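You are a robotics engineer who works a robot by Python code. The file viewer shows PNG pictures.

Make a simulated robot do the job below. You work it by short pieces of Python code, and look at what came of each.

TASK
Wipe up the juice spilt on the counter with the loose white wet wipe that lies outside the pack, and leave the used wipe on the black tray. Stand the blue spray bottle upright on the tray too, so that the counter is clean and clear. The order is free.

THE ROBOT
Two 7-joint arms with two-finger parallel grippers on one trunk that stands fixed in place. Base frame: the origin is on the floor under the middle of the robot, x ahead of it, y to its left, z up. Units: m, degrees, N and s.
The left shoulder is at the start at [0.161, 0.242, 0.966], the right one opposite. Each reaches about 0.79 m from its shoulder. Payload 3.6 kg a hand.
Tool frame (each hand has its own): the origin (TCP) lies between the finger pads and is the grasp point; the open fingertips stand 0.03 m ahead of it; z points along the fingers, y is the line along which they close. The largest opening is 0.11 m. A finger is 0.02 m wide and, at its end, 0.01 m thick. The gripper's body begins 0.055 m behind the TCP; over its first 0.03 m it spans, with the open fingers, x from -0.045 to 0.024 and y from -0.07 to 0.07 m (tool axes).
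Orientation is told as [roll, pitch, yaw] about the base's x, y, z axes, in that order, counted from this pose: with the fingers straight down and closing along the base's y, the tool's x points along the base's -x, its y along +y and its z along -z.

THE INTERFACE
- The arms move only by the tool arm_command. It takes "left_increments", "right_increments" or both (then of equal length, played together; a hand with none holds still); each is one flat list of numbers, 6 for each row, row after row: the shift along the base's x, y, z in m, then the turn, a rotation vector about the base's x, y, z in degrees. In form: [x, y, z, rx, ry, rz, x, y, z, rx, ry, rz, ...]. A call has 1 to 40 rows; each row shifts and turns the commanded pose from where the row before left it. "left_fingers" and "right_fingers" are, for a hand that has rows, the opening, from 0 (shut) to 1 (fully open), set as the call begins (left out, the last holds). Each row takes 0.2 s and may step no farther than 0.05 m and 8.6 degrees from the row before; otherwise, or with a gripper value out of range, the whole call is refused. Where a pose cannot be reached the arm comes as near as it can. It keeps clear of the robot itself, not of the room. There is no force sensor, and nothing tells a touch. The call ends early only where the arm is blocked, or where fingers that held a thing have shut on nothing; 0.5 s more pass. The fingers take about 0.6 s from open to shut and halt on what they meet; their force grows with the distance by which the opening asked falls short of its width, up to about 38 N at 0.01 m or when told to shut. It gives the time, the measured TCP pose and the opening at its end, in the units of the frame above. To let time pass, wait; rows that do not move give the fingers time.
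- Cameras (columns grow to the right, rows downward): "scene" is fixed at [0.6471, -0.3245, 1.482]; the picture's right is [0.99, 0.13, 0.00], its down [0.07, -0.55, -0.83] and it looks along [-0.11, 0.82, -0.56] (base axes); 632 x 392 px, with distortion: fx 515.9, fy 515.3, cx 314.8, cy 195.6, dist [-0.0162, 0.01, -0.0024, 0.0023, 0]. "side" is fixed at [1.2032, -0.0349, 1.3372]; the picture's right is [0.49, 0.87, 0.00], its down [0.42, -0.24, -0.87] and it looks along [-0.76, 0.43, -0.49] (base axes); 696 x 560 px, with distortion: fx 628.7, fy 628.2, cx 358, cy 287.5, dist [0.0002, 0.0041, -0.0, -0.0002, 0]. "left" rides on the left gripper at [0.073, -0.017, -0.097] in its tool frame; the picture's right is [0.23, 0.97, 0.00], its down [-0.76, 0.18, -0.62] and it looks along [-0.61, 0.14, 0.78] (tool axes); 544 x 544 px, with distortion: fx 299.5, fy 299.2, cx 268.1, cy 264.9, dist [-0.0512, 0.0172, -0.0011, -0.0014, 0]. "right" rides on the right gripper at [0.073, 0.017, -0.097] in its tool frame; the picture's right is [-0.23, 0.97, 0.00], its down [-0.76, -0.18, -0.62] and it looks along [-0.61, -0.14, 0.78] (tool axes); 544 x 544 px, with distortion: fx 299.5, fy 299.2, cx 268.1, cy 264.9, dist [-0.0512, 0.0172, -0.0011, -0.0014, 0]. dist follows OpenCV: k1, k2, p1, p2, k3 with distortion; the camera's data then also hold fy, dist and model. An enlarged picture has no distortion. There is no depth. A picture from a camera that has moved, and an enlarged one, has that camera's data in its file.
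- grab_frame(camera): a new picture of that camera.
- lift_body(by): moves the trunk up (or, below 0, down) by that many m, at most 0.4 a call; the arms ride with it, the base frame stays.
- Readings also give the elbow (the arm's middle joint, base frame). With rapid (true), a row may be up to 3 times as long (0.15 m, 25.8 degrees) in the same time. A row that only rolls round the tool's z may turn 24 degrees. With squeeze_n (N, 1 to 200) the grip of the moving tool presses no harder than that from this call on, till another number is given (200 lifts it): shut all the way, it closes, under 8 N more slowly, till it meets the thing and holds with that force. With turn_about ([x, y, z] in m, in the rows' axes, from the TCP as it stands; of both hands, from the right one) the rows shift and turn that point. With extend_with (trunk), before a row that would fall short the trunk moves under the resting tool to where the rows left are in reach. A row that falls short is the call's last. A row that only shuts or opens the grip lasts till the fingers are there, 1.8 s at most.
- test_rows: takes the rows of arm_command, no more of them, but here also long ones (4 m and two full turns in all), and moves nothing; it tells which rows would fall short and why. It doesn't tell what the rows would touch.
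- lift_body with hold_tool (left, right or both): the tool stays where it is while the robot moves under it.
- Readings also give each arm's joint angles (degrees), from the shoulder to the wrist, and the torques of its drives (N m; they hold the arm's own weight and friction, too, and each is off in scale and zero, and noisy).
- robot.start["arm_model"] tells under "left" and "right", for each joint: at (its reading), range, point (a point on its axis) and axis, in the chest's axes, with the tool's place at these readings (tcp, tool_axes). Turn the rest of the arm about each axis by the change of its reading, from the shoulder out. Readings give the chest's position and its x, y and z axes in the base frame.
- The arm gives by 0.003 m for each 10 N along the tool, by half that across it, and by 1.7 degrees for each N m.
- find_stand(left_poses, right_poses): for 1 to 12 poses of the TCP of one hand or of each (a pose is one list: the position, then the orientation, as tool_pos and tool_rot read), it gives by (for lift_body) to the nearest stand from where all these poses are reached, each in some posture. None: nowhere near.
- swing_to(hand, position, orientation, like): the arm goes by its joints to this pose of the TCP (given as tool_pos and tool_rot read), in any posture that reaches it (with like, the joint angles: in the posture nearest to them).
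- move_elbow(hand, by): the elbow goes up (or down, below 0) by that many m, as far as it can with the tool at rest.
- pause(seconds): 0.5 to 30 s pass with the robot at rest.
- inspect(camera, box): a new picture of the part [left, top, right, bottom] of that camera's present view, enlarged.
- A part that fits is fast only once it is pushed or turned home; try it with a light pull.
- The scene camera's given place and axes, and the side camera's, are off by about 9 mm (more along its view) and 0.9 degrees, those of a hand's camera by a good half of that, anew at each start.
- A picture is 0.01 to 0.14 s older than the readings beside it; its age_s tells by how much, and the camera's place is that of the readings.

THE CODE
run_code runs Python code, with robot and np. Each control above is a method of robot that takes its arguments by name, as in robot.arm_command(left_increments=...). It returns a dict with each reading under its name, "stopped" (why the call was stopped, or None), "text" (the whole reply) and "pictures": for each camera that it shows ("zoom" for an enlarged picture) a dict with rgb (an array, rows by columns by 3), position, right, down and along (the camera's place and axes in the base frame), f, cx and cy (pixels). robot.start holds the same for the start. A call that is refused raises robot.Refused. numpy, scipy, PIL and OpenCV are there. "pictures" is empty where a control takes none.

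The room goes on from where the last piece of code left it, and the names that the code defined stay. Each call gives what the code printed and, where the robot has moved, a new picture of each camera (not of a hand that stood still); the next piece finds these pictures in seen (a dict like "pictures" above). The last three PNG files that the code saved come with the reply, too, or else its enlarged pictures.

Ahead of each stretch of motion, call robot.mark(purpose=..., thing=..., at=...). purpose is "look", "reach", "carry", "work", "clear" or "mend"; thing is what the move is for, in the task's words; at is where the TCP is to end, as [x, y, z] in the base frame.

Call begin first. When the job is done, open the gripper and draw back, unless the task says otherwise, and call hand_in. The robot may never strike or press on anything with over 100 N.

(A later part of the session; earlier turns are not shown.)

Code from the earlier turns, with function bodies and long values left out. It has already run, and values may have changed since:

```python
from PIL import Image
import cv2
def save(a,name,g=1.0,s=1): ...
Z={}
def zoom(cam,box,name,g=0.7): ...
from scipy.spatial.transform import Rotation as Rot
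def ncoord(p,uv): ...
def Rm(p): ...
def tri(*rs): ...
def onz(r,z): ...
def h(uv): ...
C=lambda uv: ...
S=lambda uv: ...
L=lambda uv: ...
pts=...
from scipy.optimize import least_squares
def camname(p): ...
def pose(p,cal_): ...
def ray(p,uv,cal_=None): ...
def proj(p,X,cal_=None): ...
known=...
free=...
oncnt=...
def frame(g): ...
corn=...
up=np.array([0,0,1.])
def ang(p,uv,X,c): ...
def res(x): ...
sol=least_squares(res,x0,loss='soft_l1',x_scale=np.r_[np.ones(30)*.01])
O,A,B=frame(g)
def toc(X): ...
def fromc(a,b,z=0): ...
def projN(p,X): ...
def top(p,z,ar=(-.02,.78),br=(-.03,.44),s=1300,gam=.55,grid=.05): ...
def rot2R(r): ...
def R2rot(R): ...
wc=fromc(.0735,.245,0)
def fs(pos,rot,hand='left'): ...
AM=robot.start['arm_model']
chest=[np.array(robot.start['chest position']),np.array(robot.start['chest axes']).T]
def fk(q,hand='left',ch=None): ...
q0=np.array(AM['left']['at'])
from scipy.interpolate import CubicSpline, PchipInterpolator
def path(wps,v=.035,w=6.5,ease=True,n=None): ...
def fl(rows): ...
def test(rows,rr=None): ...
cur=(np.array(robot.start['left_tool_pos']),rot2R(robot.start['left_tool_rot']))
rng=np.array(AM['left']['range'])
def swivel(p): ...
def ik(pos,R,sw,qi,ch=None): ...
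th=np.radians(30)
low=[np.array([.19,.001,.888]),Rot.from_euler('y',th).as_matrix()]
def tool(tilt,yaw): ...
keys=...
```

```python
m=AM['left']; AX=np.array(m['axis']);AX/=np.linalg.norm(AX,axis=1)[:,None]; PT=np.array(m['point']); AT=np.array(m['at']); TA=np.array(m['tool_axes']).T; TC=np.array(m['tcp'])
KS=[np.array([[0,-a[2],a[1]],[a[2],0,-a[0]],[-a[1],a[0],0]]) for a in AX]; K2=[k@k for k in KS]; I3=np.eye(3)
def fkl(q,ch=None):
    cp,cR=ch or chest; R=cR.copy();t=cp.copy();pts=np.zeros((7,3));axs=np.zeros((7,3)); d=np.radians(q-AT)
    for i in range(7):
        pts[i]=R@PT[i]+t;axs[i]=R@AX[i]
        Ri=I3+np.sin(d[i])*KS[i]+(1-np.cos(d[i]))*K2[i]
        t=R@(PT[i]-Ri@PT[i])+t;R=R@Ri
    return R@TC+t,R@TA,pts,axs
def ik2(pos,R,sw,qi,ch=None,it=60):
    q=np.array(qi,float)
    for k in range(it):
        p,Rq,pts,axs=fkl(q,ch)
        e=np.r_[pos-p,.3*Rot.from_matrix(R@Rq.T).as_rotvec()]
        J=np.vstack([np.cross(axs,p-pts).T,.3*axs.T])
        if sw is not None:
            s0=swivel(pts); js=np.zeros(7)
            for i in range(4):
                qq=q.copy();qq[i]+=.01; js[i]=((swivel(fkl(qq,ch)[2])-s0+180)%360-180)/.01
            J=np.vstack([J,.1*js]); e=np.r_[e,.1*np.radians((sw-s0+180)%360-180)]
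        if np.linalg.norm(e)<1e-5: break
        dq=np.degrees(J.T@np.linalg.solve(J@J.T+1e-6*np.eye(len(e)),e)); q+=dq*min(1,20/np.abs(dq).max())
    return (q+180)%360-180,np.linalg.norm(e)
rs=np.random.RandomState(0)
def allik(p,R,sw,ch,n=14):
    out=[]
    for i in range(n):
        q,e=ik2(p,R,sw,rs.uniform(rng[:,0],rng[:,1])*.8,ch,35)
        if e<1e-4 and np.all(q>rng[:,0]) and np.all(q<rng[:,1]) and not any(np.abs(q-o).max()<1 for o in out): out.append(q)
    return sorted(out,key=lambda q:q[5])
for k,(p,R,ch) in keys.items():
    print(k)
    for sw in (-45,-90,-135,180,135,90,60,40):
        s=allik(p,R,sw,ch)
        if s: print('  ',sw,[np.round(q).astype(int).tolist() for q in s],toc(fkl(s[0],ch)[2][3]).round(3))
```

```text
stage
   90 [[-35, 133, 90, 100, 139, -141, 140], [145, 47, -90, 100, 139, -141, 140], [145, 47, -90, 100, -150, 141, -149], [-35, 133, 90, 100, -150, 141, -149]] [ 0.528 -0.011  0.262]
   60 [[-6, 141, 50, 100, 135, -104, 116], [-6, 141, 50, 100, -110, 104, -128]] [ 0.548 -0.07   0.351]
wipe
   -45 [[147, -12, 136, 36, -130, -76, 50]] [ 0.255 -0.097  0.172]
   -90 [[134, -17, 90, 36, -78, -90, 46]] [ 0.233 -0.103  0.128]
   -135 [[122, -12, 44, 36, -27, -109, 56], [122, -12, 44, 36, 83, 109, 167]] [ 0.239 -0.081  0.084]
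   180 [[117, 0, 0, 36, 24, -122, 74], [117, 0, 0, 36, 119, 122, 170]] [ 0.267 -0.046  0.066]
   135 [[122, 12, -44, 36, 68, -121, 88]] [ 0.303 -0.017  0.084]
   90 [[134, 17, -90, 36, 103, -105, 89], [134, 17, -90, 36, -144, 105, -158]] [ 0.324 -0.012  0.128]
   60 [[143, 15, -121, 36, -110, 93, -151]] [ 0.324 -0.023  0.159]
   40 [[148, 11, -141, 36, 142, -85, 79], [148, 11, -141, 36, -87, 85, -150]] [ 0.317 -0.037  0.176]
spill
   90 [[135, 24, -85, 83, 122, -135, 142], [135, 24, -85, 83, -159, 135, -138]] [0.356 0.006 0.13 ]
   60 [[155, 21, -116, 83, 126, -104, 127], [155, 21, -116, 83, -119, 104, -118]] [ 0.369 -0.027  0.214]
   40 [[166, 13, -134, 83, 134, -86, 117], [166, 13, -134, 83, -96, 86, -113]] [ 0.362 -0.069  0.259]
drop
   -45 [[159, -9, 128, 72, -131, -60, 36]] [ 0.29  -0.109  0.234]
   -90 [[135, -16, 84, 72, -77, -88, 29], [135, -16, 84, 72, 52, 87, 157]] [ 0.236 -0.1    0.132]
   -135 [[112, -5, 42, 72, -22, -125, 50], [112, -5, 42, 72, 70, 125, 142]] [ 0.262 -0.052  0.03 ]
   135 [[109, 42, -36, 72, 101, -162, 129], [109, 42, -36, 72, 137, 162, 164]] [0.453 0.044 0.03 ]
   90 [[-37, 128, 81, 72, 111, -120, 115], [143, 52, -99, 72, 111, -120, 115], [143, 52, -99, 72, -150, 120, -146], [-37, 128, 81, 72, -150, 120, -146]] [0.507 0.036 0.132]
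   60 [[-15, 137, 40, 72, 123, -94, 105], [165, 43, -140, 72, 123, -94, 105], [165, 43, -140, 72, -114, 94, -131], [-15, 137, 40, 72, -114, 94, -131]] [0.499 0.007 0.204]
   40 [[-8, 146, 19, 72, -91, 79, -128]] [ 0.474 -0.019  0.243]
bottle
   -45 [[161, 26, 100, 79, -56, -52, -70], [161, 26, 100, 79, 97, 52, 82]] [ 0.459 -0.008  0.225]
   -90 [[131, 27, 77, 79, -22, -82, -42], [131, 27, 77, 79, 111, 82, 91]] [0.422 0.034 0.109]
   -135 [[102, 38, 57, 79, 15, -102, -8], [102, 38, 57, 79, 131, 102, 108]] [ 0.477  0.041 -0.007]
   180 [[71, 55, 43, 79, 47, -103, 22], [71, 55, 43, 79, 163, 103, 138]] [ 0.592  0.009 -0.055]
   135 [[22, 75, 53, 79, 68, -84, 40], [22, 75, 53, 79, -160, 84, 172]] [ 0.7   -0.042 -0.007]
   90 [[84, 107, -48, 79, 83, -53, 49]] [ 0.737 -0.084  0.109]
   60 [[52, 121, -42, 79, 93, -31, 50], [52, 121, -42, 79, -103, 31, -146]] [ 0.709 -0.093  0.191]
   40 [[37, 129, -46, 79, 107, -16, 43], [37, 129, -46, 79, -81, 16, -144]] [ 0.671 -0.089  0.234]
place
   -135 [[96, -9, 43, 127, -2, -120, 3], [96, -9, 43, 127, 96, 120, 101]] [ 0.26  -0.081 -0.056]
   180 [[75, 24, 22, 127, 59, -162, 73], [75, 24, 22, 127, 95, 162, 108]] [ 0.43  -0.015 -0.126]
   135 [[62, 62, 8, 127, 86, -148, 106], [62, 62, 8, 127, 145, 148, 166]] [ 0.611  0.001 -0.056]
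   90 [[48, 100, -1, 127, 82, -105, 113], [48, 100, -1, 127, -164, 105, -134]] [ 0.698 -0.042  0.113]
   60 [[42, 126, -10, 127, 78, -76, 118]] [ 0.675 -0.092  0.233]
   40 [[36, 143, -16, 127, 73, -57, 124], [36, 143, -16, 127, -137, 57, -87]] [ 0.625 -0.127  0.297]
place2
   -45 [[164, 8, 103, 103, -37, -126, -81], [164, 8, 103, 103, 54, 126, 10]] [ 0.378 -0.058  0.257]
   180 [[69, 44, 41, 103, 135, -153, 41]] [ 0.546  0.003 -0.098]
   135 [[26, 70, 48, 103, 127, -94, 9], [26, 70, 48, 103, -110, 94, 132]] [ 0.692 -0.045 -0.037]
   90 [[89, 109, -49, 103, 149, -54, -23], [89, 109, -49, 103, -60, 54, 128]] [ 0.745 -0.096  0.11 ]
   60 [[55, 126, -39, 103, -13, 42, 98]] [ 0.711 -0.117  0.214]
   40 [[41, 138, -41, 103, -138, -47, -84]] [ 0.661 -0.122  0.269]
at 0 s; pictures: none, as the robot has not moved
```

```python
def longrows(wps):
    return np.array([np.r_[wps[i+1][0]-wps[i][0],np.degrees(Rot.from_matrix(wps[i+1][1]@wps[i][1].T).as_rotvec())] for i in range(len(wps)-1)])
def tip(X,R): return (np.array(X)-.03*R[:,2],R)
def atw(W,R): return (np.array(W)+.19*R[:,2],R)
def sim(wps,q,show=True,wts=np.ones(7)):
    q=np.array(q,float);out=[]
    for i in range(len(wps)-1):
        (p0,Ra),(p1,Rb)=wps[i],wps[i+1]; rv=Rot.from_matrix(Rb@Ra.T).as_rotvec()
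        n=int(max(np.linalg.norm(p1-p0)/.005,np.degrees(np.linalg.norm(rv))/1.5))+1
        for k in range(1,n+1):
            pos=p0+(p1-p0)*k/n;R=Rot.from_rotvec(rv*k/n).as_matrix()@Ra
            for it in range(3):
                p,Rq,pts_,axs=fkl(q); e=np.r_[pos-p,.3*Rot.from_matrix(R@Rq.T).as_rotvec()]
                J=np.vstack([np.cross(axs,p-pts_).T,.3*axs.T]); w=wts.copy()
                for _ in range(4):
                    dq=np.degrees(w*(J.T@np.linalg.solve((J*w)@J.T+1e-6*np.eye(6),e)))
                    bad=((q+dq<rng[:,0]+1)&(dq<0))|((q+dq>rng[:,1]-1)&(dq>0))
                    if not bad.any():break
                    w[bad]=0
                q+=dq*min(1,10/max(np.abs(dq).max(),1e-9))
        p,Rq,pts_,axs=fkl(q);out.append(q.copy())
        if show: print(i+1,np.round(q).astype(int),'err %.3f sw %.0f'%(np.linalg.norm(e),swivel(pts_)),'E',toc(pts_[3]).round(3),'W',toc(pts_[5]).round(3))
    return out
for yaw in (10,25,39):
    Rw=tool(35 if yaw<30 else 40,yaw)
    wps=[cur,atw([.44,.27,1.2],tool(20,yaw/2)),atw([.6,.25,1.12],Rw),tip([.855,.306,.88],Rw),tip([.855,.306,.834],Rw),tip(fromc(.07,.1,.007),Rw),tip(fromc(.07,.04,.007),Rw),tip(fromc(.07,.1,.1),Rw),tip(fromc(.28,.27,.1),Rw),tip(fromc(.28,.27,.015),Rw)]
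    rows=longrows(wps)
    for dy in (0,-.1,-.2):
        rr=np.zeros_like(rows);rr[0,1]=dy
        print(yaw,dy,test(rows,rr))
    sim(wps,q0)
```

```text
10 0 left hand would fall short: row 1, 2, 3, 4, 5, 6, 7, 8, 9 (row 1: joint 2, 6 at its end (1 is at the shoulder); short by 0.246 m and 17.0 degrees; another posture of the arm reaches the last pose; with extend_with the robot looks for a place from which the rows are in reach)
10 -0.1 left hand would fall short: row 1, 2, 3, 4, 5, 6, 7, 8 (row 1: joint 2, 6 at its end (1 is at the shoulder); short by 0.246 m and 17.0 degrees; another posture of the arm reaches the last pose; with extend_with the robot looks for a place from which the rows are in reach)
10 -0.2 left hand would fall short: row 1, 2, 3, 4, 5, 6, 7, 8 (row 1: joint 2, 6 at its end (1 is at the shoulder); short by 0.246 m and 17.0 degrees; another posture of the arm reaches the last pose; with extend_with the robot looks for a place from which the rows are in reach)
1 [132 -22  64 102  12 162  30] err 0.123 sw -99 E [ 0.258 -0.167  0.246] W [0.419 0.029 0.385]
2 [ 91 -12  14  90  80 163  96] err 0.000 sw -161 E [ 0.273 -0.131  0.05 ] W [0.215 0.016 0.293]
3 [103  -4  22  43 125 103 145] err 0.000 sw -158 E [ 0.294 -0.085  0.112] W [0.147 0.132 0.233]
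4 [ 97  -5  23  47 126  99 146] err 0.000 sw -157 E [ 0.294 -0.093  0.079] W [0.147 0.132 0.187]
5 [ 79 -18  11  85 108 127 133] err 0.000 sw -161 E [ 0.27  -0.178 -0.004] W [ 0.143 -0.003  0.187]
6 [ 73 -22   3  95  99 138 129] err 0.000 sw -164 E [ 0.271 -0.21  -0.027] W [ 0.143 -0.063  0.187]
7 [ 93 -16  10  79  98 143 124] err 0.000 sw -165 E [ 0.259 -0.149  0.059] W [ 0.143 -0.003  0.28 ]
8 [ 97  10  28  74 109 140 100] err 0.000 sw -154 E [ 0.356 -0.04   0.078] W [0.353 0.167 0.28 ]
9 [ 87   6  35  79 117 128 104] err 0.000 sw -152 E [ 0.351 -0.064  0.021] W [0.353 0.167 0.195]
25 0 left hand would fall short: row 1, 2, 3, 4, 5, 6, 7, 8, 9 (row 1: joint 2, 6 at its end (1 is at the shoulder); short by 0.24 m and 20.0 degrees; another posture of the arm reaches the last pose; with extend_with the robot looks for a place from which the rows are in reach)
25 -0.1 left hand would fall short: row 1, 2, 3, 4, 5, 6, 7, 8 (row 1: joint 2, 6 at its end (1 is at the shoulder); short by 0.24 m and 20.0 degrees; another posture of the arm reaches the last pose; with extend_with the robot looks for a place from which the rows are in reach)
25 -0.2 left hand would fall short: row 1, 2, 3, 4, 5, 6, 7, 8 (row 1: joint 2, 6 at its end (1 is at the shoulder); short by 0.24 m and 20.0 degrees; another posture of the arm reaches the last pose; with extend_with the robot looks for a place from which the rows are in reach)
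1 [128 -22  59 101  14 162  39] err 0.117 sw -105 E [ 0.254 -0.163  0.228] W [0.404 0.026 0.387]
2 [ 91 -10  12  90  73 163 106] err 0.000 sw -164 E [ 0.278 -0.125  0.048] W [0.215 0.016 0.293]
3 [105  -3  13  37 123 102 165] err 0.000 sw -167 E [ 0.293 -0.085  0.123] W [0.118 0.117 0.233]
4 [ 99  -4  13  41 124  99 167] err 0.000 sw -166 E [ 0.293 -0.091  0.088] W [0.118 0.117 0.187]
5 [ 80 -14   1  80 104 131 151] err 0.000 sw -171 E [ 0.277 -0.163 -0.002] W [ 0.113 -0.018  0.187]
6 [ 75 -20  -3  90  91 142 144] err 0.000 sw -170 E [ 0.271 -0.201 -0.022] W [ 0.113 -0.078  0.187]
7 [ 94 -15   4  74  93 144 139] err 0.000 sw -171 E [ 0.258 -0.148  0.065] W [ 0.113 -0.018  0.28 ]
8 [ 95   9  23  75 106 137 117] err 0.000 sw -160 E [ 0.351 -0.046  0.07 ] W [0.323 0.152 0.28 ]
9 [ 84   5  28  81 114 126 124] err 0.000 sw -158 E [ 0.351 -0.069  0.01 ] W [0.323 0.152 0.195]
39 0 left hand would fall short: row 1, 2, 3, 4, 5, 6, 7, 8, 9 (row 1: joint 2, 6 at its end (1 is at the shoulder); short by 0.232 m and 23.0 degrees; another posture of the arm reaches the last pose; with extend_with the robot looks for a place from which the rows are in reach)
39 -0.1 left hand would fall short: row 1, 2, 3, 4, 5, 6, 7, 8 (row 1: joint 2, 6 at its end (1 is at the shoulder); short by 0.232 m and 23.0 degrees; another posture of the arm reaches the last pose; with extend_with the robot looks for a place from which the rows are in reach)
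39 -0.2 left hand would fall short: row 1, 2, 3, 4, 5, 6, 7, 8 (row 1: joint 2, 6 at its end (1 is at the shoulder); short by 0.232 m and 23.0 degrees; another posture of the arm reaches the last pose; with extend_with the robot looks for a place from which the rows are in reach)
1 [124 -22  55 104  15 162  45] err 0.112 sw -110 E [ 0.25  -0.161  0.212] W [0.401 0.016 0.384]
2 [ 90  -3   5  90  73 163 119] err 0.000 sw -174 E [ 0.301 -0.099  0.041] W [0.215 0.016 0.293]
3 [102 -14  30  48  97  98 171] err 0.020 sw -147 E [ 0.262 -0.128  0.103] W [0.108 0.086 0.223]
4 [ 96 -14  29  52 101  95 171] err 0.026 sw -148 E [ 0.265 -0.132  0.072] W [0.114 0.089 0.181]
5 [ 80 -22   6  76  92 121 167] err 0.000 sw -163 E [ 0.258 -0.197  0.004] W [ 0.085 -0.041  0.176]
6 [ 74 -22  -6  85  84 137 161] err 0.000 sw -171 E [ 0.266 -0.213 -0.021] W [ 0.085 -0.101  0.176]
7 [ 93 -18   1  70  87 138 156] err 0.000 sw -173 E [ 0.25  -0.161  0.064] W [ 0.085 -0.041  0.269]
8 [ 92   6  20  78 103 130 135] err 0.000 sw -163 E [ 0.339 -0.059  0.053] W [0.295 0.129 0.269]
9 [ 81   4  23  83 112 119 143] err 0.000 sw -163 E [ 0.347 -0.083 -0.006] W [0.295 0.129 0.184]
at 0 s; pictures: scene, side
```

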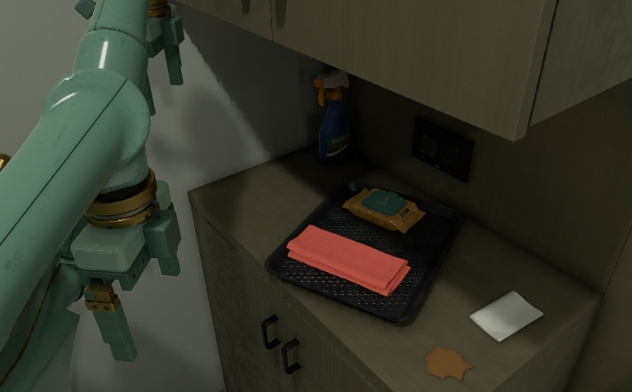

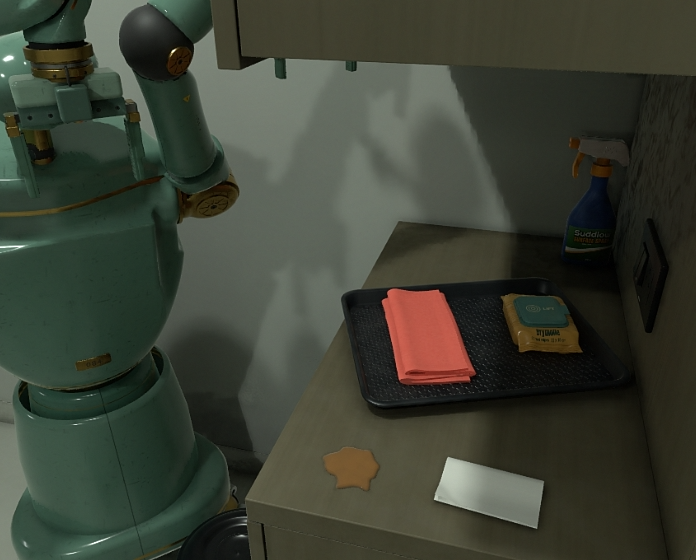

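```python
ta=np.radians(20.5); U=np.sin(ta)*A+np.cos(ta)*B; V=np.cos(ta)*A-np.sin(ta)*B; TO=fromc(.35,.195)
def fromt(u,v,z=0): return TO+u*U+v*V+z*up
def tot(X): X=np.array(X)-TO; return np.array([X@U,X@V,X[2]])
def rect(p,org,ex,ey,xr,yr,s=1500,gam=.55,grid=.02):
    xx,yy=np.meshgrid(np.arange(xr[0],xr[1],1/s),np.arange(yr[1],yr[0],-1/s))
    X=org+xx[...,None]*ex+yy[...,None]*ey
    uv=projN(p,X).astype(np.float32)
    im=cv2.remap(p['rgb'],uv[...,0],uv[...,1],cv2.INTER_CUBIC)
    im=(255*(im/255.)**gam).astype(np.uint8).copy(); ov=im.copy()
    ys=np.arange(np.ceil(yr[0]/grid),yr[1]/grid)*grid; xs=np.arange(np.ceil(xr[0]/grid),xr[1]/grid)*grid
    for a in ys:
        y=int(round((yr[1]-a)*s)); cv2.line(ov,(0,y),(im.shape[1],y),(0,255,255),1)
    for b in xs:
        x=int(round((b-xr[0])*s)); cv2.line(ov,(x,0),(x,im.shape[0]),(0,255,255),1)
    im=cv2.addWeighted(im,.8,ov,.2,0)
    for a in ys: cv2.putText(im,'%d'%round(a*100),(0,int(round((yr[1]-a)*s))-2),0,.4,(255,255,0),1)
    for b in xs: cv2.putText(im,'%d'%round(b*100),(int(round((b-xr[0])*s))+2,10),0,.35,(255,255,0),1)
    return im
Image.fromarray(np.hstack([rect(Z[k],TO+.004*up,U,V,(-.19,.19),(-.16,.17)) for k in ('c_tray','s_tray','l_tray')])).save('t1.png')
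Image.fromarray(np.hstack([rect(Z[k],TO+.022*up,U,V,(-.19,.19),(-.16,.17)) for k in ('c_tray','s_tray','l_tray')])).save('t2.png')
bc=fromc(.668,.361)
ims=[]
for k in ('s_bottle','c_bottle'):
    d=bc-Z[k]['position'];d[2]=0;d/=np.linalg.norm(d);ex=np.cross(d,up);print(np.degrees(np.arctan2(ex[1],ex[0])))
    ims.append(rect(Z[k],bc,ex,up,(-.08,.08),(-.03,.25),s=3000,gam=.45,grid=.01))
Image.fromarray(np.hstack(ims)).save('b.png')
```

```text
38.72655459764806
6.24057223929996
at 0 s; pictures: t1.png, t2.png, b.png
```

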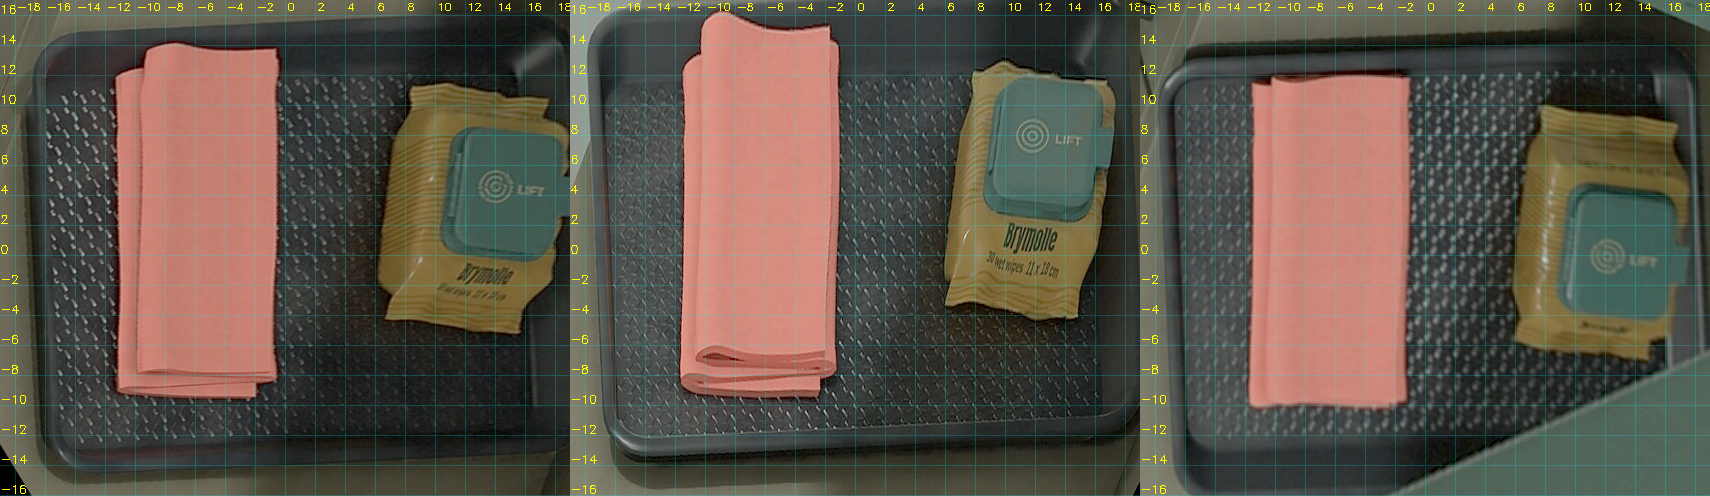

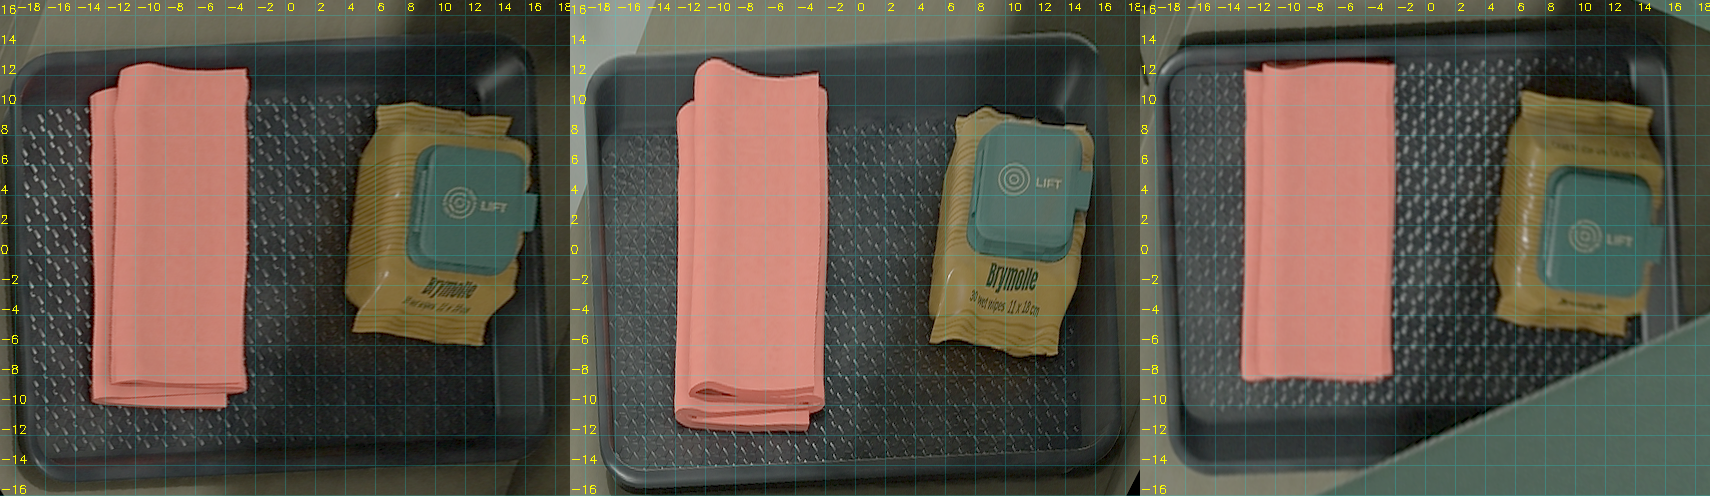

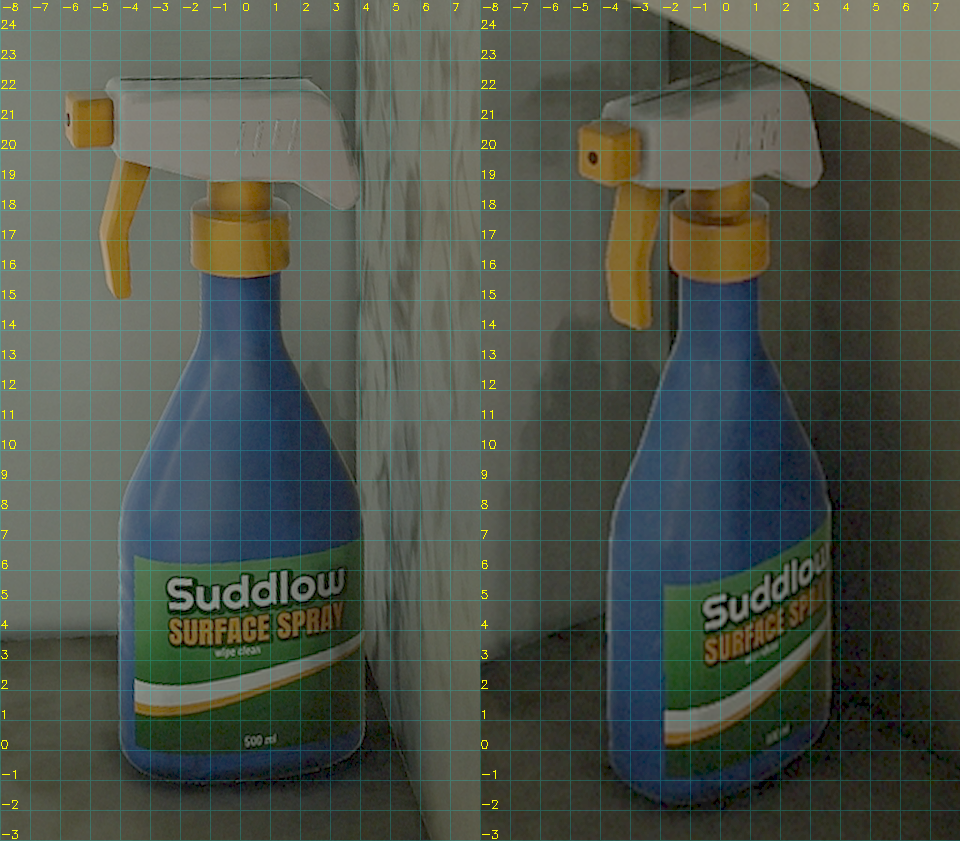

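```python
def st(s): return s.split('; another')[0].split('; with extend')[0].split('; no clear')[0]
for name,via in {'a':[atw([.33,.42,1.19],tool(20,0)),atw([.47,.40,1.11],tool(35,10)),atw([.63,.34,1.08],tool(37,20))],
                 'b':[atw([.33,.41,1.17],tool(30,0)),atw([.42,.36,1.09],tool(45,5)),atw([.6,.3,1.07],tool(40,20))],
                 'c':[atw([.31,.45,1.19],tool(20,0)),atw([.47,.47,1.11],tool(35,5)),atw([.65,.38,1.07],tool(37,15))]}.items():
    Rw=tool(37,25);Rs=tool(37,0);Rd=tool(37,52)
    wps=[cur]+via+[tip([.858,.309,.88],Rw),tip([.858,.309,.834],Rw),tip(fromc(.07,.1,.007),Rs),tip(fromc(.07,.04,.007),Rs),tip(fromc(.07,.1,.1),Rs),tip(fromt(.055,-.085,.1),Rd),tip(fromt(.055,-.085,.015),Rd)]
    rows=longrows(wps)
    for dy in (0,-.05,-.1,-.15):
        rr=np.zeros_like(rows);rr[0,1]=dy
        print(name,dy,st(test(rows,rr)))
    sim(wps,q0)
```

```text
a 0 every row is in reach
a -0.05 every row is in reach
a -0.1 every row is in reach
a -0.15 every row is in reach
1 [133 -17  57 124   1 158  -1] err 0.000 sw -92 E [ 0.274 -0.149  0.258] W [ 0.527 -0.054  0.363]
2 [103 -17  50 114  51 162  44] err 0.000 sw -121 E [ 0.257 -0.135  0.105] W [0.413 0.031 0.283]
3 [ 89   0  18  82 108 136 123] err 0.000 sw -163 E [ 0.319 -0.083  0.037] W [0.258 0.101 0.253]
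4 [104  -5  18  39 118  99 164] err 0.000 sw -161 E [ 0.287 -0.092  0.117] W [0.12  0.115 0.228]
5 [ 98  -6  19  43 120  95 166] err 0.000 sw -160 E [ 0.287 -0.099  0.083] W [0.12  0.115 0.182]
6 [ 78 -16  11  88 116 128 124] err 0.000 sw -162 E [ 0.281 -0.17  -0.014] W [0.164 0.007 0.183]
7 [ 72 -20   5  98 106 137 120] err 0.000 sw -163 E [ 0.279 -0.205 -0.035] W [ 0.164 -0.053  0.183]
8 [ 91 -13  10  82 106 143 115] err 0.000 sw -165 E [ 0.267 -0.14   0.049] W [0.164 0.007 0.276]
9 [ 96   8  16  69  97 132 147] err 0.000 sw -167 E [ 0.344 -0.05   0.073] W [0.274 0.145 0.276]
10 [ 84   6  18  75 105 123 155] err 0.000 sw -167 E [ 0.352 -0.068  0.011] W [0.274 0.145 0.191]
b 0 left hand would fall short: row 1, 2, 3, 4, 5, 6, 7, 8, 9, 10 (row 1: the arm would meet the other arm; short by 0.129 m and 17.0 degrees
b -0.05 left hand would fall short: row 2, 3, 4, 5, 6, 7, 8, 9 (row 2: joint 2, 6 at its end (1 is at the shoulder); short by 0.092 m and 10.0 degrees
b -0.1 left hand would fall short: row 2, 3, 4, 5, 6, 7, 8, 9 (row 2: joint 2, 6 at its end (1 is at the shoulder); short by 0.092 m and 10.0 degrees
b -0.15 left hand would fall short: row 2, 3, 4, 5, 6, 7, 8, 9 (row 2: joint 2, 6 at its end (1 is at the shoulder); short by 0.092 m and 10.0 degrees
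1 [132 -20  59 129   8 163  -1] err 0.000 sw -92 E [ 0.264 -0.158  0.248] W [ 0.52  -0.061  0.343]
2 [ 98 -22  48 125  60 163  41] err 0.029 sw -123 E [ 0.247 -0.16   0.081] W [ 0.419 -0.011  0.26 ]
3 [ 83  -2  12  93 104 143 121] err 0.000 sw -168 E [ 0.318 -0.101  0.006] W [0.251 0.051 0.243]
4 [104  -4  16  39 120 100 165] err 0.000 sw -164 E [ 0.29  -0.09   0.116] W [0.12  0.115 0.228]
5 [ 98  -5  17  43 122  96 166] err 0.000 sw -163 E [ 0.29  -0.096  0.082] W [0.12  0.115 0.182]
6 [ 77 -13   8  88 119 129 126] err 0.000 sw -166 E [ 0.289 -0.16  -0.018] W [0.164 0.007 0.183]
7 [ 71 -16   1  98 109 140 123] err 0.000 sw -169 E [ 0.29  -0.188 -0.04 ] W [ 0.164 -0.053  0.183]
8 [ 90 -10   6  82 110 145 118] err 0.000 sw -171 E [ 0.277 -0.127  0.045] W [0.164 0.007 0.276]
9 [ 95  10  12  69  99 135 148] err 0.000 sw -171 E [ 0.353 -0.044  0.071] W [0.274 0.145 0.276]
10 [ 83   9  15  75 107 125 156] err 0.000 sw -171 E [ 0.362 -0.063  0.009] W [0.274 0.145 0.191]
c 0 every row is in reach
c -0.05 every row is in reach
c -0.1 every row is in reach
c -0.15 every row is in reach
1 [136 -11  58 123   4 154  -3] err 0.000 sw -88 E [ 0.298 -0.123  0.271] W [ 0.562 -0.047  0.363]
2 [108  -7  57 106  54 163  35] err 0.000 sw -116 E [ 0.289 -0.09   0.125] W [0.463 0.08  0.283]
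3 [ 94   0  28  72 113 123 121] err 0.000 sw -153 E [ 0.315 -0.077  0.06 ] W [0.272 0.143 0.243]
4 [105  -7  24  39 113  97 163] err 0.000 sw -155 E [ 0.282 -0.098  0.12 ] W [0.12  0.115 0.228]
5 [ 99  -8  25  43 115  94 164] err 0.000 sw -154 E [ 0.282 -0.105  0.087] W [0.12  0.115 0.182]
6 [ 79 -22  19  88 111 123 120] err 0.000 sw -152 E [ 0.263 -0.193 -0.002] W [0.164 0.007 0.183]
7 [ 72 -22   6  98 105 136 120] err 0.000 sw -161 E [ 0.274 -0.212 -0.033] W [ 0.164 -0.053  0.183]
8 [ 91 -15  12  82 105 142 115] err 0.000 sw -163 E [ 0.263 -0.146  0.051] W [0.164 0.007 0.276]
9 [ 96   7  18  69  96 131 147] err 0.000 sw -165 E [ 0.34  -0.052  0.074] W [0.274 0.145 0.276]
10 [ 84   6  20  75 104 122 155] err 0.000 sw -166 E [ 0.348 -0.071  0.012] W [0.274 0.145 0.191]
at 0 s; pictures: scene, side
```

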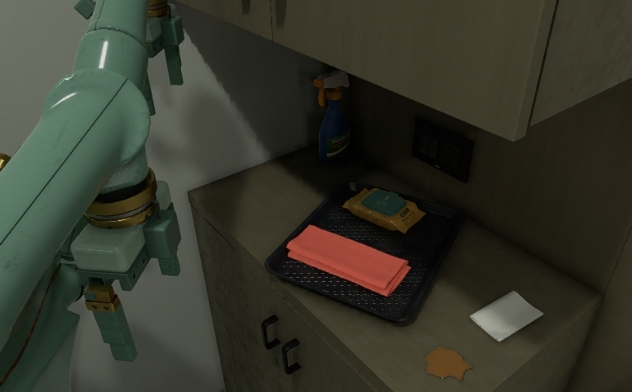

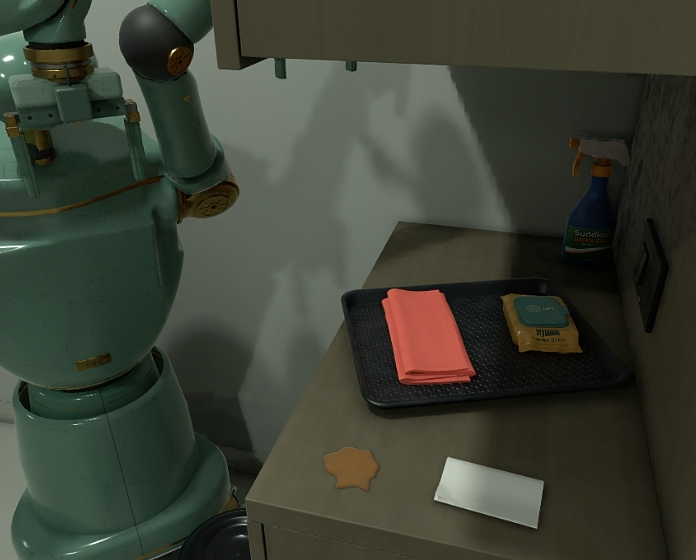

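```python
def dbox(c,lo,hi): return np.linalg.norm(np.maximum(np.maximum(np.array(lo)-c,c-np.array(hi)),0))
def clear(X):
    c=toc(X);t=tot(X)
    return dict(cnt=min(dbox(c,[0,0,-1],[.76,.415,0]),dbox(t,[-.18,-.145,0],[.175,.145,.024]),dbox(c,[.33,-.035,-.2],[.43,0,-.07])),cup=dbox(c,[0,.023,.431],[.76,.415,2]),wall=.76-c[0],back=.415-c[1])
def armclear(q):
    p,R,pt,_=fkl(q);X=[pt[1]+(pt[3]-pt[1])*s for s in (.5,.75,1)]+[pt[3]+(pt[5]-pt[3])*s for s in (.25,.5,.75,1)]
    cs=[clear(x) for x in X]; return {k:round(min(c[k] for c in cs),3) for k in cs[0]}
def swrange(pos,R,q):
    s0=swivel(fkl(q)[2]);out=[]
    for sg in (1,-1):
        qq=q.copy()
        for k in range(0 if sg>0 else 1,14):
            qq,e=ik2(pos,R,s0+sg*10*k,qq)
            if e>1e-3 or np.any(qq<rng[:,0]) or np.any(qq>rng[:,1]):break
            out.append((round(s0+sg*10*k),float(armclear(qq)['cnt'])))
    return sorted(out)
Rw=tool(37,25)
wps=[cur,atw([.33,.42,1.19],tool(20,0)),atw([.47,.39,1.12],tool(38,8)),atw([.55,.345,1.115],tool(40,12)),atw([.63,.3,1.11],tool(39,18)),tip([.858,.309,.88],Rw)]
qs=sim(wps,q0)
for w,q in zip(wps[1:],qs): print(armclear(q),swrange(*w,q))
rows,Pp,RR=path(wps,v=.04)
print(len(rows),test(rows))
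```

```text
1 [133 -17  57 124   1 158  -1] err 0.000 sw -92 E [ 0.274 -0.149  0.258] W [ 0.527 -0.054  0.363]
2 [105 -19  49 114  52 162  44] err 0.000 sw -121 E [ 0.252 -0.142  0.112] W [0.406 0.023 0.293]
3 [ 91  -7  26 100  78 163  80] err 0.000 sw -152 E [ 0.293 -0.107  0.045] W [0.318 0.048 0.288]
4 [ 93  -3  14  81 105 138 123] err 0.000 sw -165 E [ 0.303 -0.091  0.056] W [0.229 0.073 0.283]
5 [104  -5  18  39 119  99 164] err 0.000 sw -162 E [ 0.288 -0.092  0.116] W [0.12  0.115 0.228]
{'cnt': np.float64(0.266), 'cup': np.float64(0.103), 'wall': np.float64(0.233), 'back': np.float64(0.469)} [(-92, 0.266), (-82, 0.288)]
{'cnt': np.float64(0.177), 'cup': np.float64(0.138), 'wall': np.float64(0.354), 'back': np.float64(0.392)} [(-121, 0.177)]
{'cnt': np.float64(0.116), 'cup': np.float64(0.143), 'wall': np.float64(0.353), 'back': np.float64(0.367)} [(-152, 0.116), (-142, 0.142), (-132, 0.169)]
{'cnt': np.float64(0.107), 'cup': np.float64(0.148), 'wall': np.float64(0.348), 'back': np.float64(0.342)} [(-215, 0.056), (-205, 0.042), (-195, 0.043), (-185, 0.059), (-175, 0.083), (-165, 0.107), (-155, 0.129), (-145, 0.153), (-135, 0.172)]
{'cnt': np.float64(0.143), 'cup': np.float64(0.203), 'wall': np.float64(0.355), 'back': np.float64(0.3)} [(-182, 0.124), (-172, 0.133), (-162, 0.143), (-152, 0.15), (-142, 0.159), (-132, 0.168), (-122, 0.175), (-112, 0.181), (-102, 0.188), (-92, 0.194), (-82, 0.197), (-72, 0.2), (-62, 0.203)]
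19 every row is in reach
at 0 s; pictures: scene, side
```

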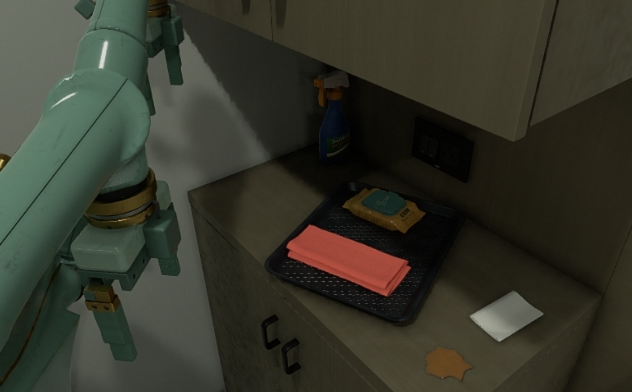

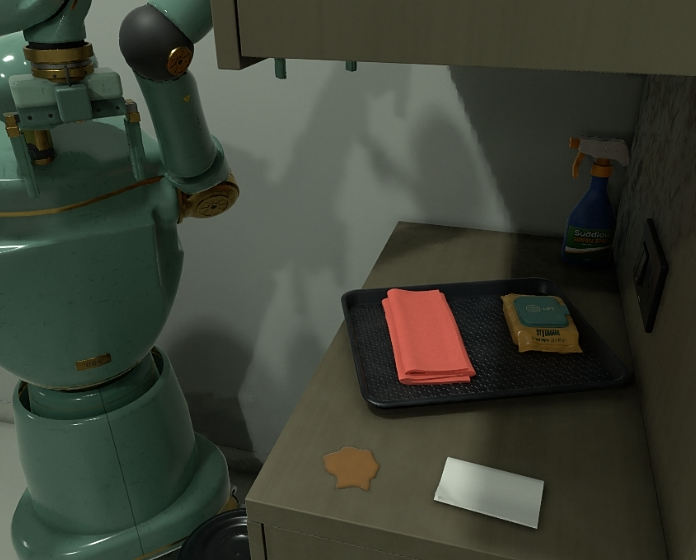

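```python
Rw=tool(37,25)
wps=[cur,atw([.33,.425,1.19],tool(21,0)),atw([.47,.40,1.115],tool(39,8)),atw([.555,.35,1.11],tool(41,12)),atw([.635,.305,1.10],tool(39,18)),tip([.86,.311,.868],Rw)]
rows,Pp,RR=path(wps,v=.04)
s=test(rows);print(len(rows),s)
LOG=[]
def show(r):
    global q,last
    last=r;q=np.array(r['left_joint angles']);LOG.append(r)
    print('stopped',r['stopped']);print('\n'.join(l for l in r['text'].split('\n') if not l.startswith('right')))
    R=rot2R(r['left_tool_rot']);p=np.array(r['left_tool_pos'])
    print('tipc',toc(p+.03*R[:,2]),'err',p-cur[0],'sw',swivel(fkl(q)[2]),armclear(q))
def go(rows,end,f=None,**kw):
    global cur
    if f is not None: kw['left_fingers']=f
    r=robot.arm_command(left_increments=fl(rows),**kw);cur=end;show(r);return r
if s.startswith('every'):
    robot.mark(purpose='reach',thing='loose white wet wipe',at=fl(wps[-1][0]))
    r=go(rows,wps[-1],.38)
```

```text
19 every row is in reach
stopped None
time_s: 5.2
left_tool_pos: [0.8427, 0.3048, 0.8925]
left_tool_rot: [0.0, -37.0, 24.7]
left_grip_width: 0.0419
left_joint angles: [103.3, -6.8, 24.1, 41.0, 114.3, 96.8, 162.6]
left_joint torques: [18.42, -0.49, -2.24, 6.04, -0.17, -0.41, -0.04]
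left_elbow: [0.4706, 0.2179, 0.9364]
left joints allow a turn about the tool's z of: [350.0, -10.0]
trunk travel left (down, up): [-0.087, 0.676]
chest position: [0.1431, 0.0013, 0.9734]
chest axes: [[0.9175, 0.0, -0.3977], [0.0, 1.0, -0.0001], [0.3977, 0.0001, 0.9175]]
tipc [0.0758 0.2429 0.0412] err [-0.0009  0.0014  0.0005] sw -154.88809827109802 {'cnt': np.float64(0.139), 'cup': np.float64(0.213), 'wall': np.float64(0.357), 'back': np.float64(0.297)}
at 5 s; pictures: scene, left, side
```

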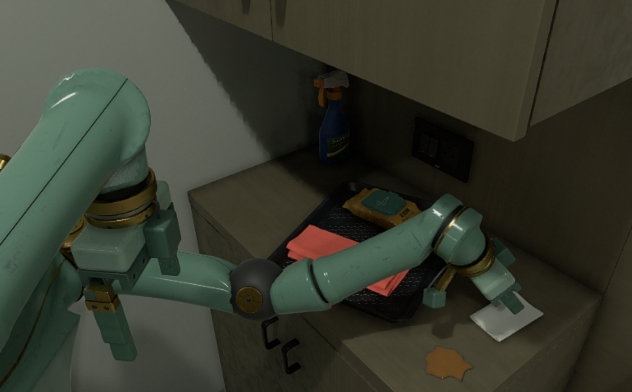

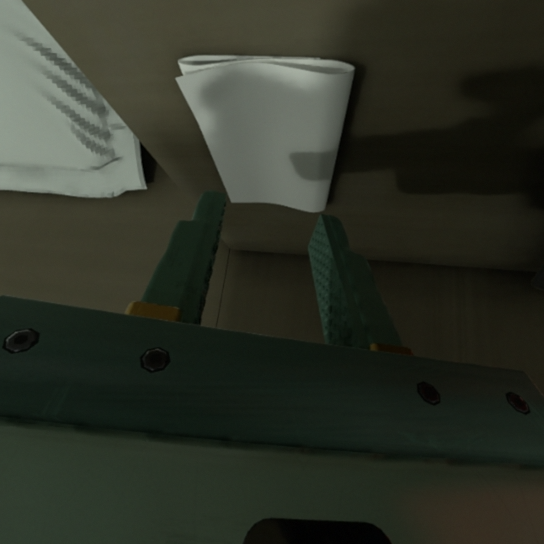

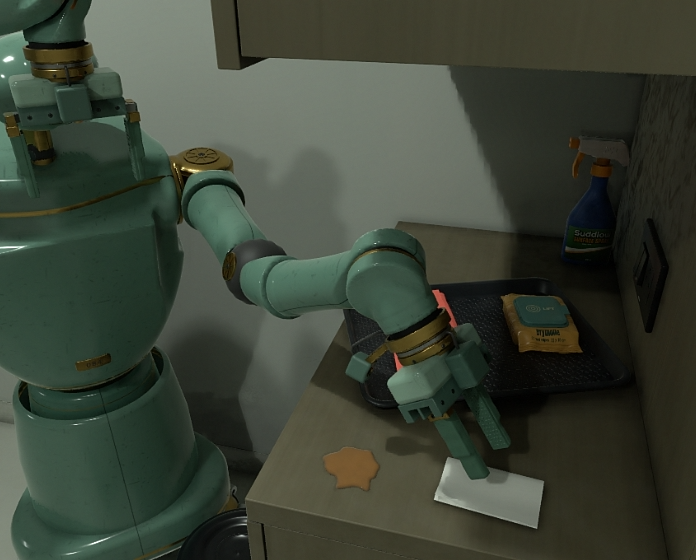

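```python
def zoom(cam,box,name,g=0.7):
    r=robot.inspect(camera=cam,box=box); p=dict(r['pictures']['zoom']); p['cam']=cam; Z[name]=p; save(p['rgb'],name+'.png',g); return p
def corners(r):
    R=rot2R(r['left_tool_rot']);p=np.array(r['left_tool_pos']);w=r['left_grip_width']/2
    return {(sx,sy):p+R@np.array([sx*.01,sy*w,.03]) for sx in (-1,1) for sy in (-1,1)}
def overlay(name,Xs,g=.7):
    im=(255*(Z[name]['rgb']/255.)**g).astype(np.uint8).copy()
    for X in Xs:
        u,v=proj(Z[name],X); cv2.circle(im,(int(round(u)),int(round(v))),2,(255,0,0),-1)
    Image.fromarray(im).save(name+'.png')
hov=last;cs=corners(hov)
for cam,box,n in (('side',[420,410,560,535],'s_h'),('scene',[460,255,560,345],'c_h'),('left',[150,30,390,270],'l_h')):
    zoom(cam,box,n);overlay(n,cs.values());print(n,{k:proj(Z[n],v).round(1).tolist() for k,v in cs.items()})
```

```text
s_h {(-1, -1): [347.0, 288.6], (-1, 1): [426.5, 178.2], (1, -1): [276.3, 296.6], (1, 1): [357.3, 188.2]}
c_h {(-1, -1): [366.0, 212.2], (-1, 1): [299.1, 135.7], (1, -1): [321.7, 245.2], (1, 1): [256.8, 167.8]}
l_h {(-1, -1): [170.5, 469.9], (-1, 1): [357.3, 505.5], (1, -1): [184.7, 385.9], (1, 1): [387.6, 428.4]}
at 5 s; pictures: s_h.png, c_h.png, l_h.png
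```

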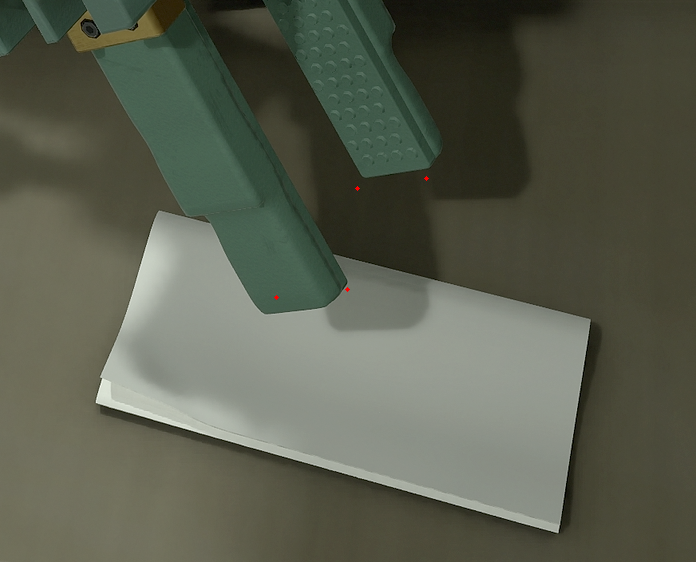

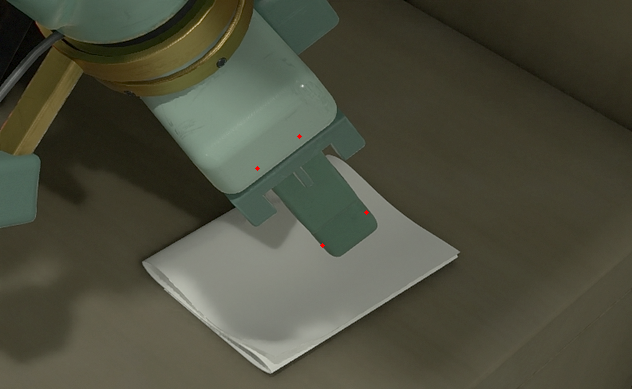

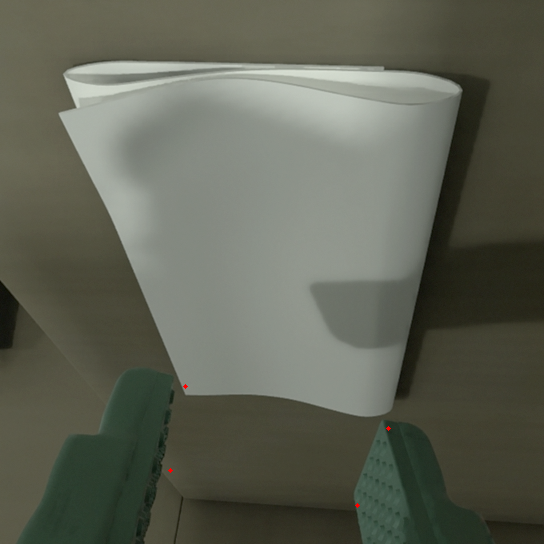

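```python
known+= [(Z['s_h'],(364,178),cs[(1,1)]),(Z['s_h'],(431,167),cs[(-1,1)]),(Z['s_h'],(347,284),cs[(-1,-1)]),
 (Z['l_h'],(174,376),cs[(1,-1)]),(Z['l_h'],(384,421),cs[(1,1)]),(Z['l_h'],(354,497),cs[(-1,1)])]
Rh=rot2R(hov['left_tool_rot'])
known+=[(Z['c_h'],(359,244),np.array(hov['left_tool_pos'])+Rh@[0,-.021-.009,.03])]
free['wipe C'].append((Z['l_h'],(186,394)))
free['wipe Dt']=[(Z['l_h'],(58,113)),(Z['s_w2'],(52,301))]
free['wipe bot']=[(Z['l_h'],(384,66)),(Z['c_w2'],(134,234))]
corn.append((Z['l_h'],(183,498),(0,1)))
print(Rh.T@(Z['l_h']['position']-hov['left_tool_pos']), fkl(q,[np.array(hov['chest position']),np.array(hov['chest axes']).T])[0],cur[0])
sol=least_squares(res,sol.x,loss='soft_l1',x_scale=np.r_[np.ones(30)*.01])
cal=sol.x[:24].reshape(4,6); g=sol.x[24:]
print(cal[:,:3],np.degrees(cal[:,3:]),g,np.degrees(g[3]),sol.cost,len(sol.fun))
print(np.sqrt(np.diag(np.linalg.inv(sol.jac.T@sol.jac)))[24:])
O,A,B=frame(g)
U=np.sin(ta)*A+np.cos(ta)*B; V=np.cos(ta)*A-np.sin(ta)*B; TO=fromc(.35,.195)
for k,v in {**pts,**free,**oncnt}.items():
    X,e=tri(*[ray(*a) for a in v]); print(k,X,toc(X),e)
for p,uv,X in known[-7:]: print(uv,proj(p,X))
Image.fromarray(np.vstack([rect(Z[k],O+.001*up,B,A,(0,.32),(0,.16),s=3000,grid=.01,gam=.7) for k in ('c_wipe','s_wipe')])).save('t1.png')
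```

```text
[ 0.0732 -0.0177 -0.0954] [0.8414 0.3055 0.8933] [0.8436 0.3034 0.892 ]
[[-0.0024  0.0054  0.0079]
 [-0.003   0.0032 -0.0038]
 [-0.0011  0.0002  0.0073]
 [ 0.0057 -0.0001 -0.0049]] [[ 0.1894 -0.85    0.8239]
 [ 0.1217 -0.1001  0.1949]
 [ 0.4834 -0.0467  0.1521]
 [-0.0356  0.1661 -0.1685]] [0.7412 0.085  0.8263 0.7851 0.7613 0.4145] 44.98448160185787 30.563788960273293 256
[0.0015 0.0009 0.001  0.0026 0.002  0.0018]
counter far front [0.2042 0.6229 0.8259] [ 0.76    0.0004 -0.0004] [0.0005 0.0002 0.0005]
wipe A [0.8023 0.3019 0.8309] [0.1102 0.1965 0.0046] [0.0001 0.0001]
wipe B [0.883  0.3675 0.8335] [0.0996 0.3    0.0072] [0. 0.]
wipe C [0.9227 0.3195 0.8321] [0.0375 0.2941 0.0058] [0.0005 0.0003 0.0008]
wipe D [0.8431 0.2537 0.8296] [0.0473 0.1913 0.0033] [0.0001 0.0001]
spill1 [0.7964 0.2026 0.826 ] [ 0.0442  0.1221 -0.0003] [0.0003 0.0003]
spill2 [0.7776 0.1758 0.8267] [0.0385 0.0899 0.0004] [0.0001 0.0001]
nozzle [0.487  0.7696 1.0395] [0.6639 0.3041 0.2132] [0.0002 0.0002]
trigger [0.499  0.7822 0.9802] [0.6643 0.3216 0.1539] [0.0002 0.0002]
collar [0.5238 0.8141 0.997 ] [0.6694 0.3616 0.1707] [0.0001 0.0001]
cup corner [0.7593 0.1013 1.2576] [-0.0013  0.0243  0.4313] [0.0005 0.0005]
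cup corner2 [0.7699 0.1127 1.2576] [-0.0007  0.0398  0.4313] [0.0002 0.0002]
pack1 [0.697  0.5016 0.8401] [0.3259 0.2632 0.0138] [0.0008 0.0012 0.0006]
pack2 [0.7413 0.5739 0.8415] [0.3457 0.3456 0.0152] [0.0003 0.0003]
pack3 [0.5657 0.5804 0.84  ] [0.4744 0.2261 0.0137] [0.0003 0.0004 0.0001]
lift [0.6479 0.5669 0.8641] [0.4068 0.2747 0.0378] [0.0001 0.0002 0.0002]
cloth1 [0.5069 0.5041 0.845 ] [0.462  0.1305 0.0187] [0.0009 0.0013 0.002 ]
cloth2 [0.6689 0.3258 0.8357] [0.2214 0.119  0.0094] [0.001  0.0007 0.0007 0.0009]
wipe Dt [0.8432 0.2541 0.8377] [0.0475 0.1917 0.0114] [0.0001 0.0001]
wipe bot [0.8094 0.2902 0.8294] [0.0969 0.1933 0.0032] [0.0002 0.0002]
spill3 [0.7296 0.183  0.8277] [0.0775 0.061  0.0014] [0.0003 0.0001 0.0003]
(364, 178) [361.3162 180.3813]
(431, 167) [430.4835 169.9523]
(347, 284) [351.5251 279.9621]
(174, 376) [181.5751 381.0148]
(384, 421) [384.6823 423.5439]
(354, 497) [354.8249 501.2761]
(359, 244) [357.7489 241.0185]
at 5 s; pictures: t1.png
```

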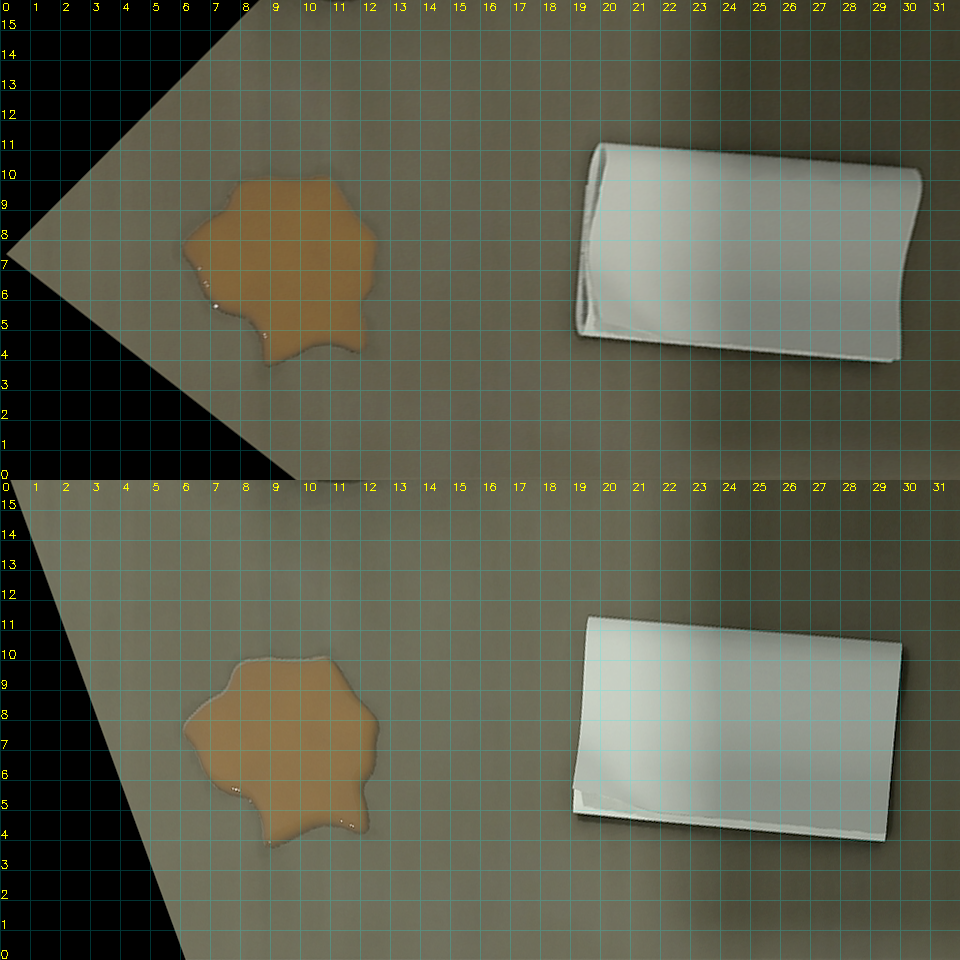

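```python
end=(cur[0]-.005*A+.002*B-.034*up,cur[1])
rows,_,_=path([cur,end],n=4)
print(test(rows))
robot.mark(purpose='reach',thing='loose white wet wipe',at=fl(end[0]))
r=go(rows,end)
zoom('side',[420,430,560,545],'s_h2');zoom('left',[130,90,410,330],'l_h2')
```

```text
every row is in reach
stopped None
time_s: 6.3
left_tool_pos: [0.8502, 0.3013, 0.8576]
left_tool_rot: [0.0, -37.0, 24.7]
left_grip_width: 0.0419
left_joint angles: [101.3, -6.9, 25.4, 38.3, 115.7, 90.9, 166.6]
left_joint torques: [18.05, 0.31, -1.95, 5.84, -0.04, -0.52, 0.0]
left_elbow: [0.4712, 0.2147, 0.9279]
left joints allow a turn about the tool's z of: [350.0, 0.0]
trunk travel left (down, up): [-0.087, 0.676]
chest position: [0.143, 0.0013, 0.9734]
chest axes: [[0.9176, 0.0, -0.3976], [0.0, 1.0, -0.0001], [0.3976, 0.0001, 0.9176]]
tipc [0.0697 0.2469 0.0074] err [ 0.0016  0.0001 -0.0004] sw -153.70814299726575 {'cnt': np.float64(0.127), 'cup': np.float64(0.245), 'wall': np.float64(0.357), 'back': np.float64(0.293)}
at 6 s; pictures: scene, left, side, s_h2.png, l_h2.png
```

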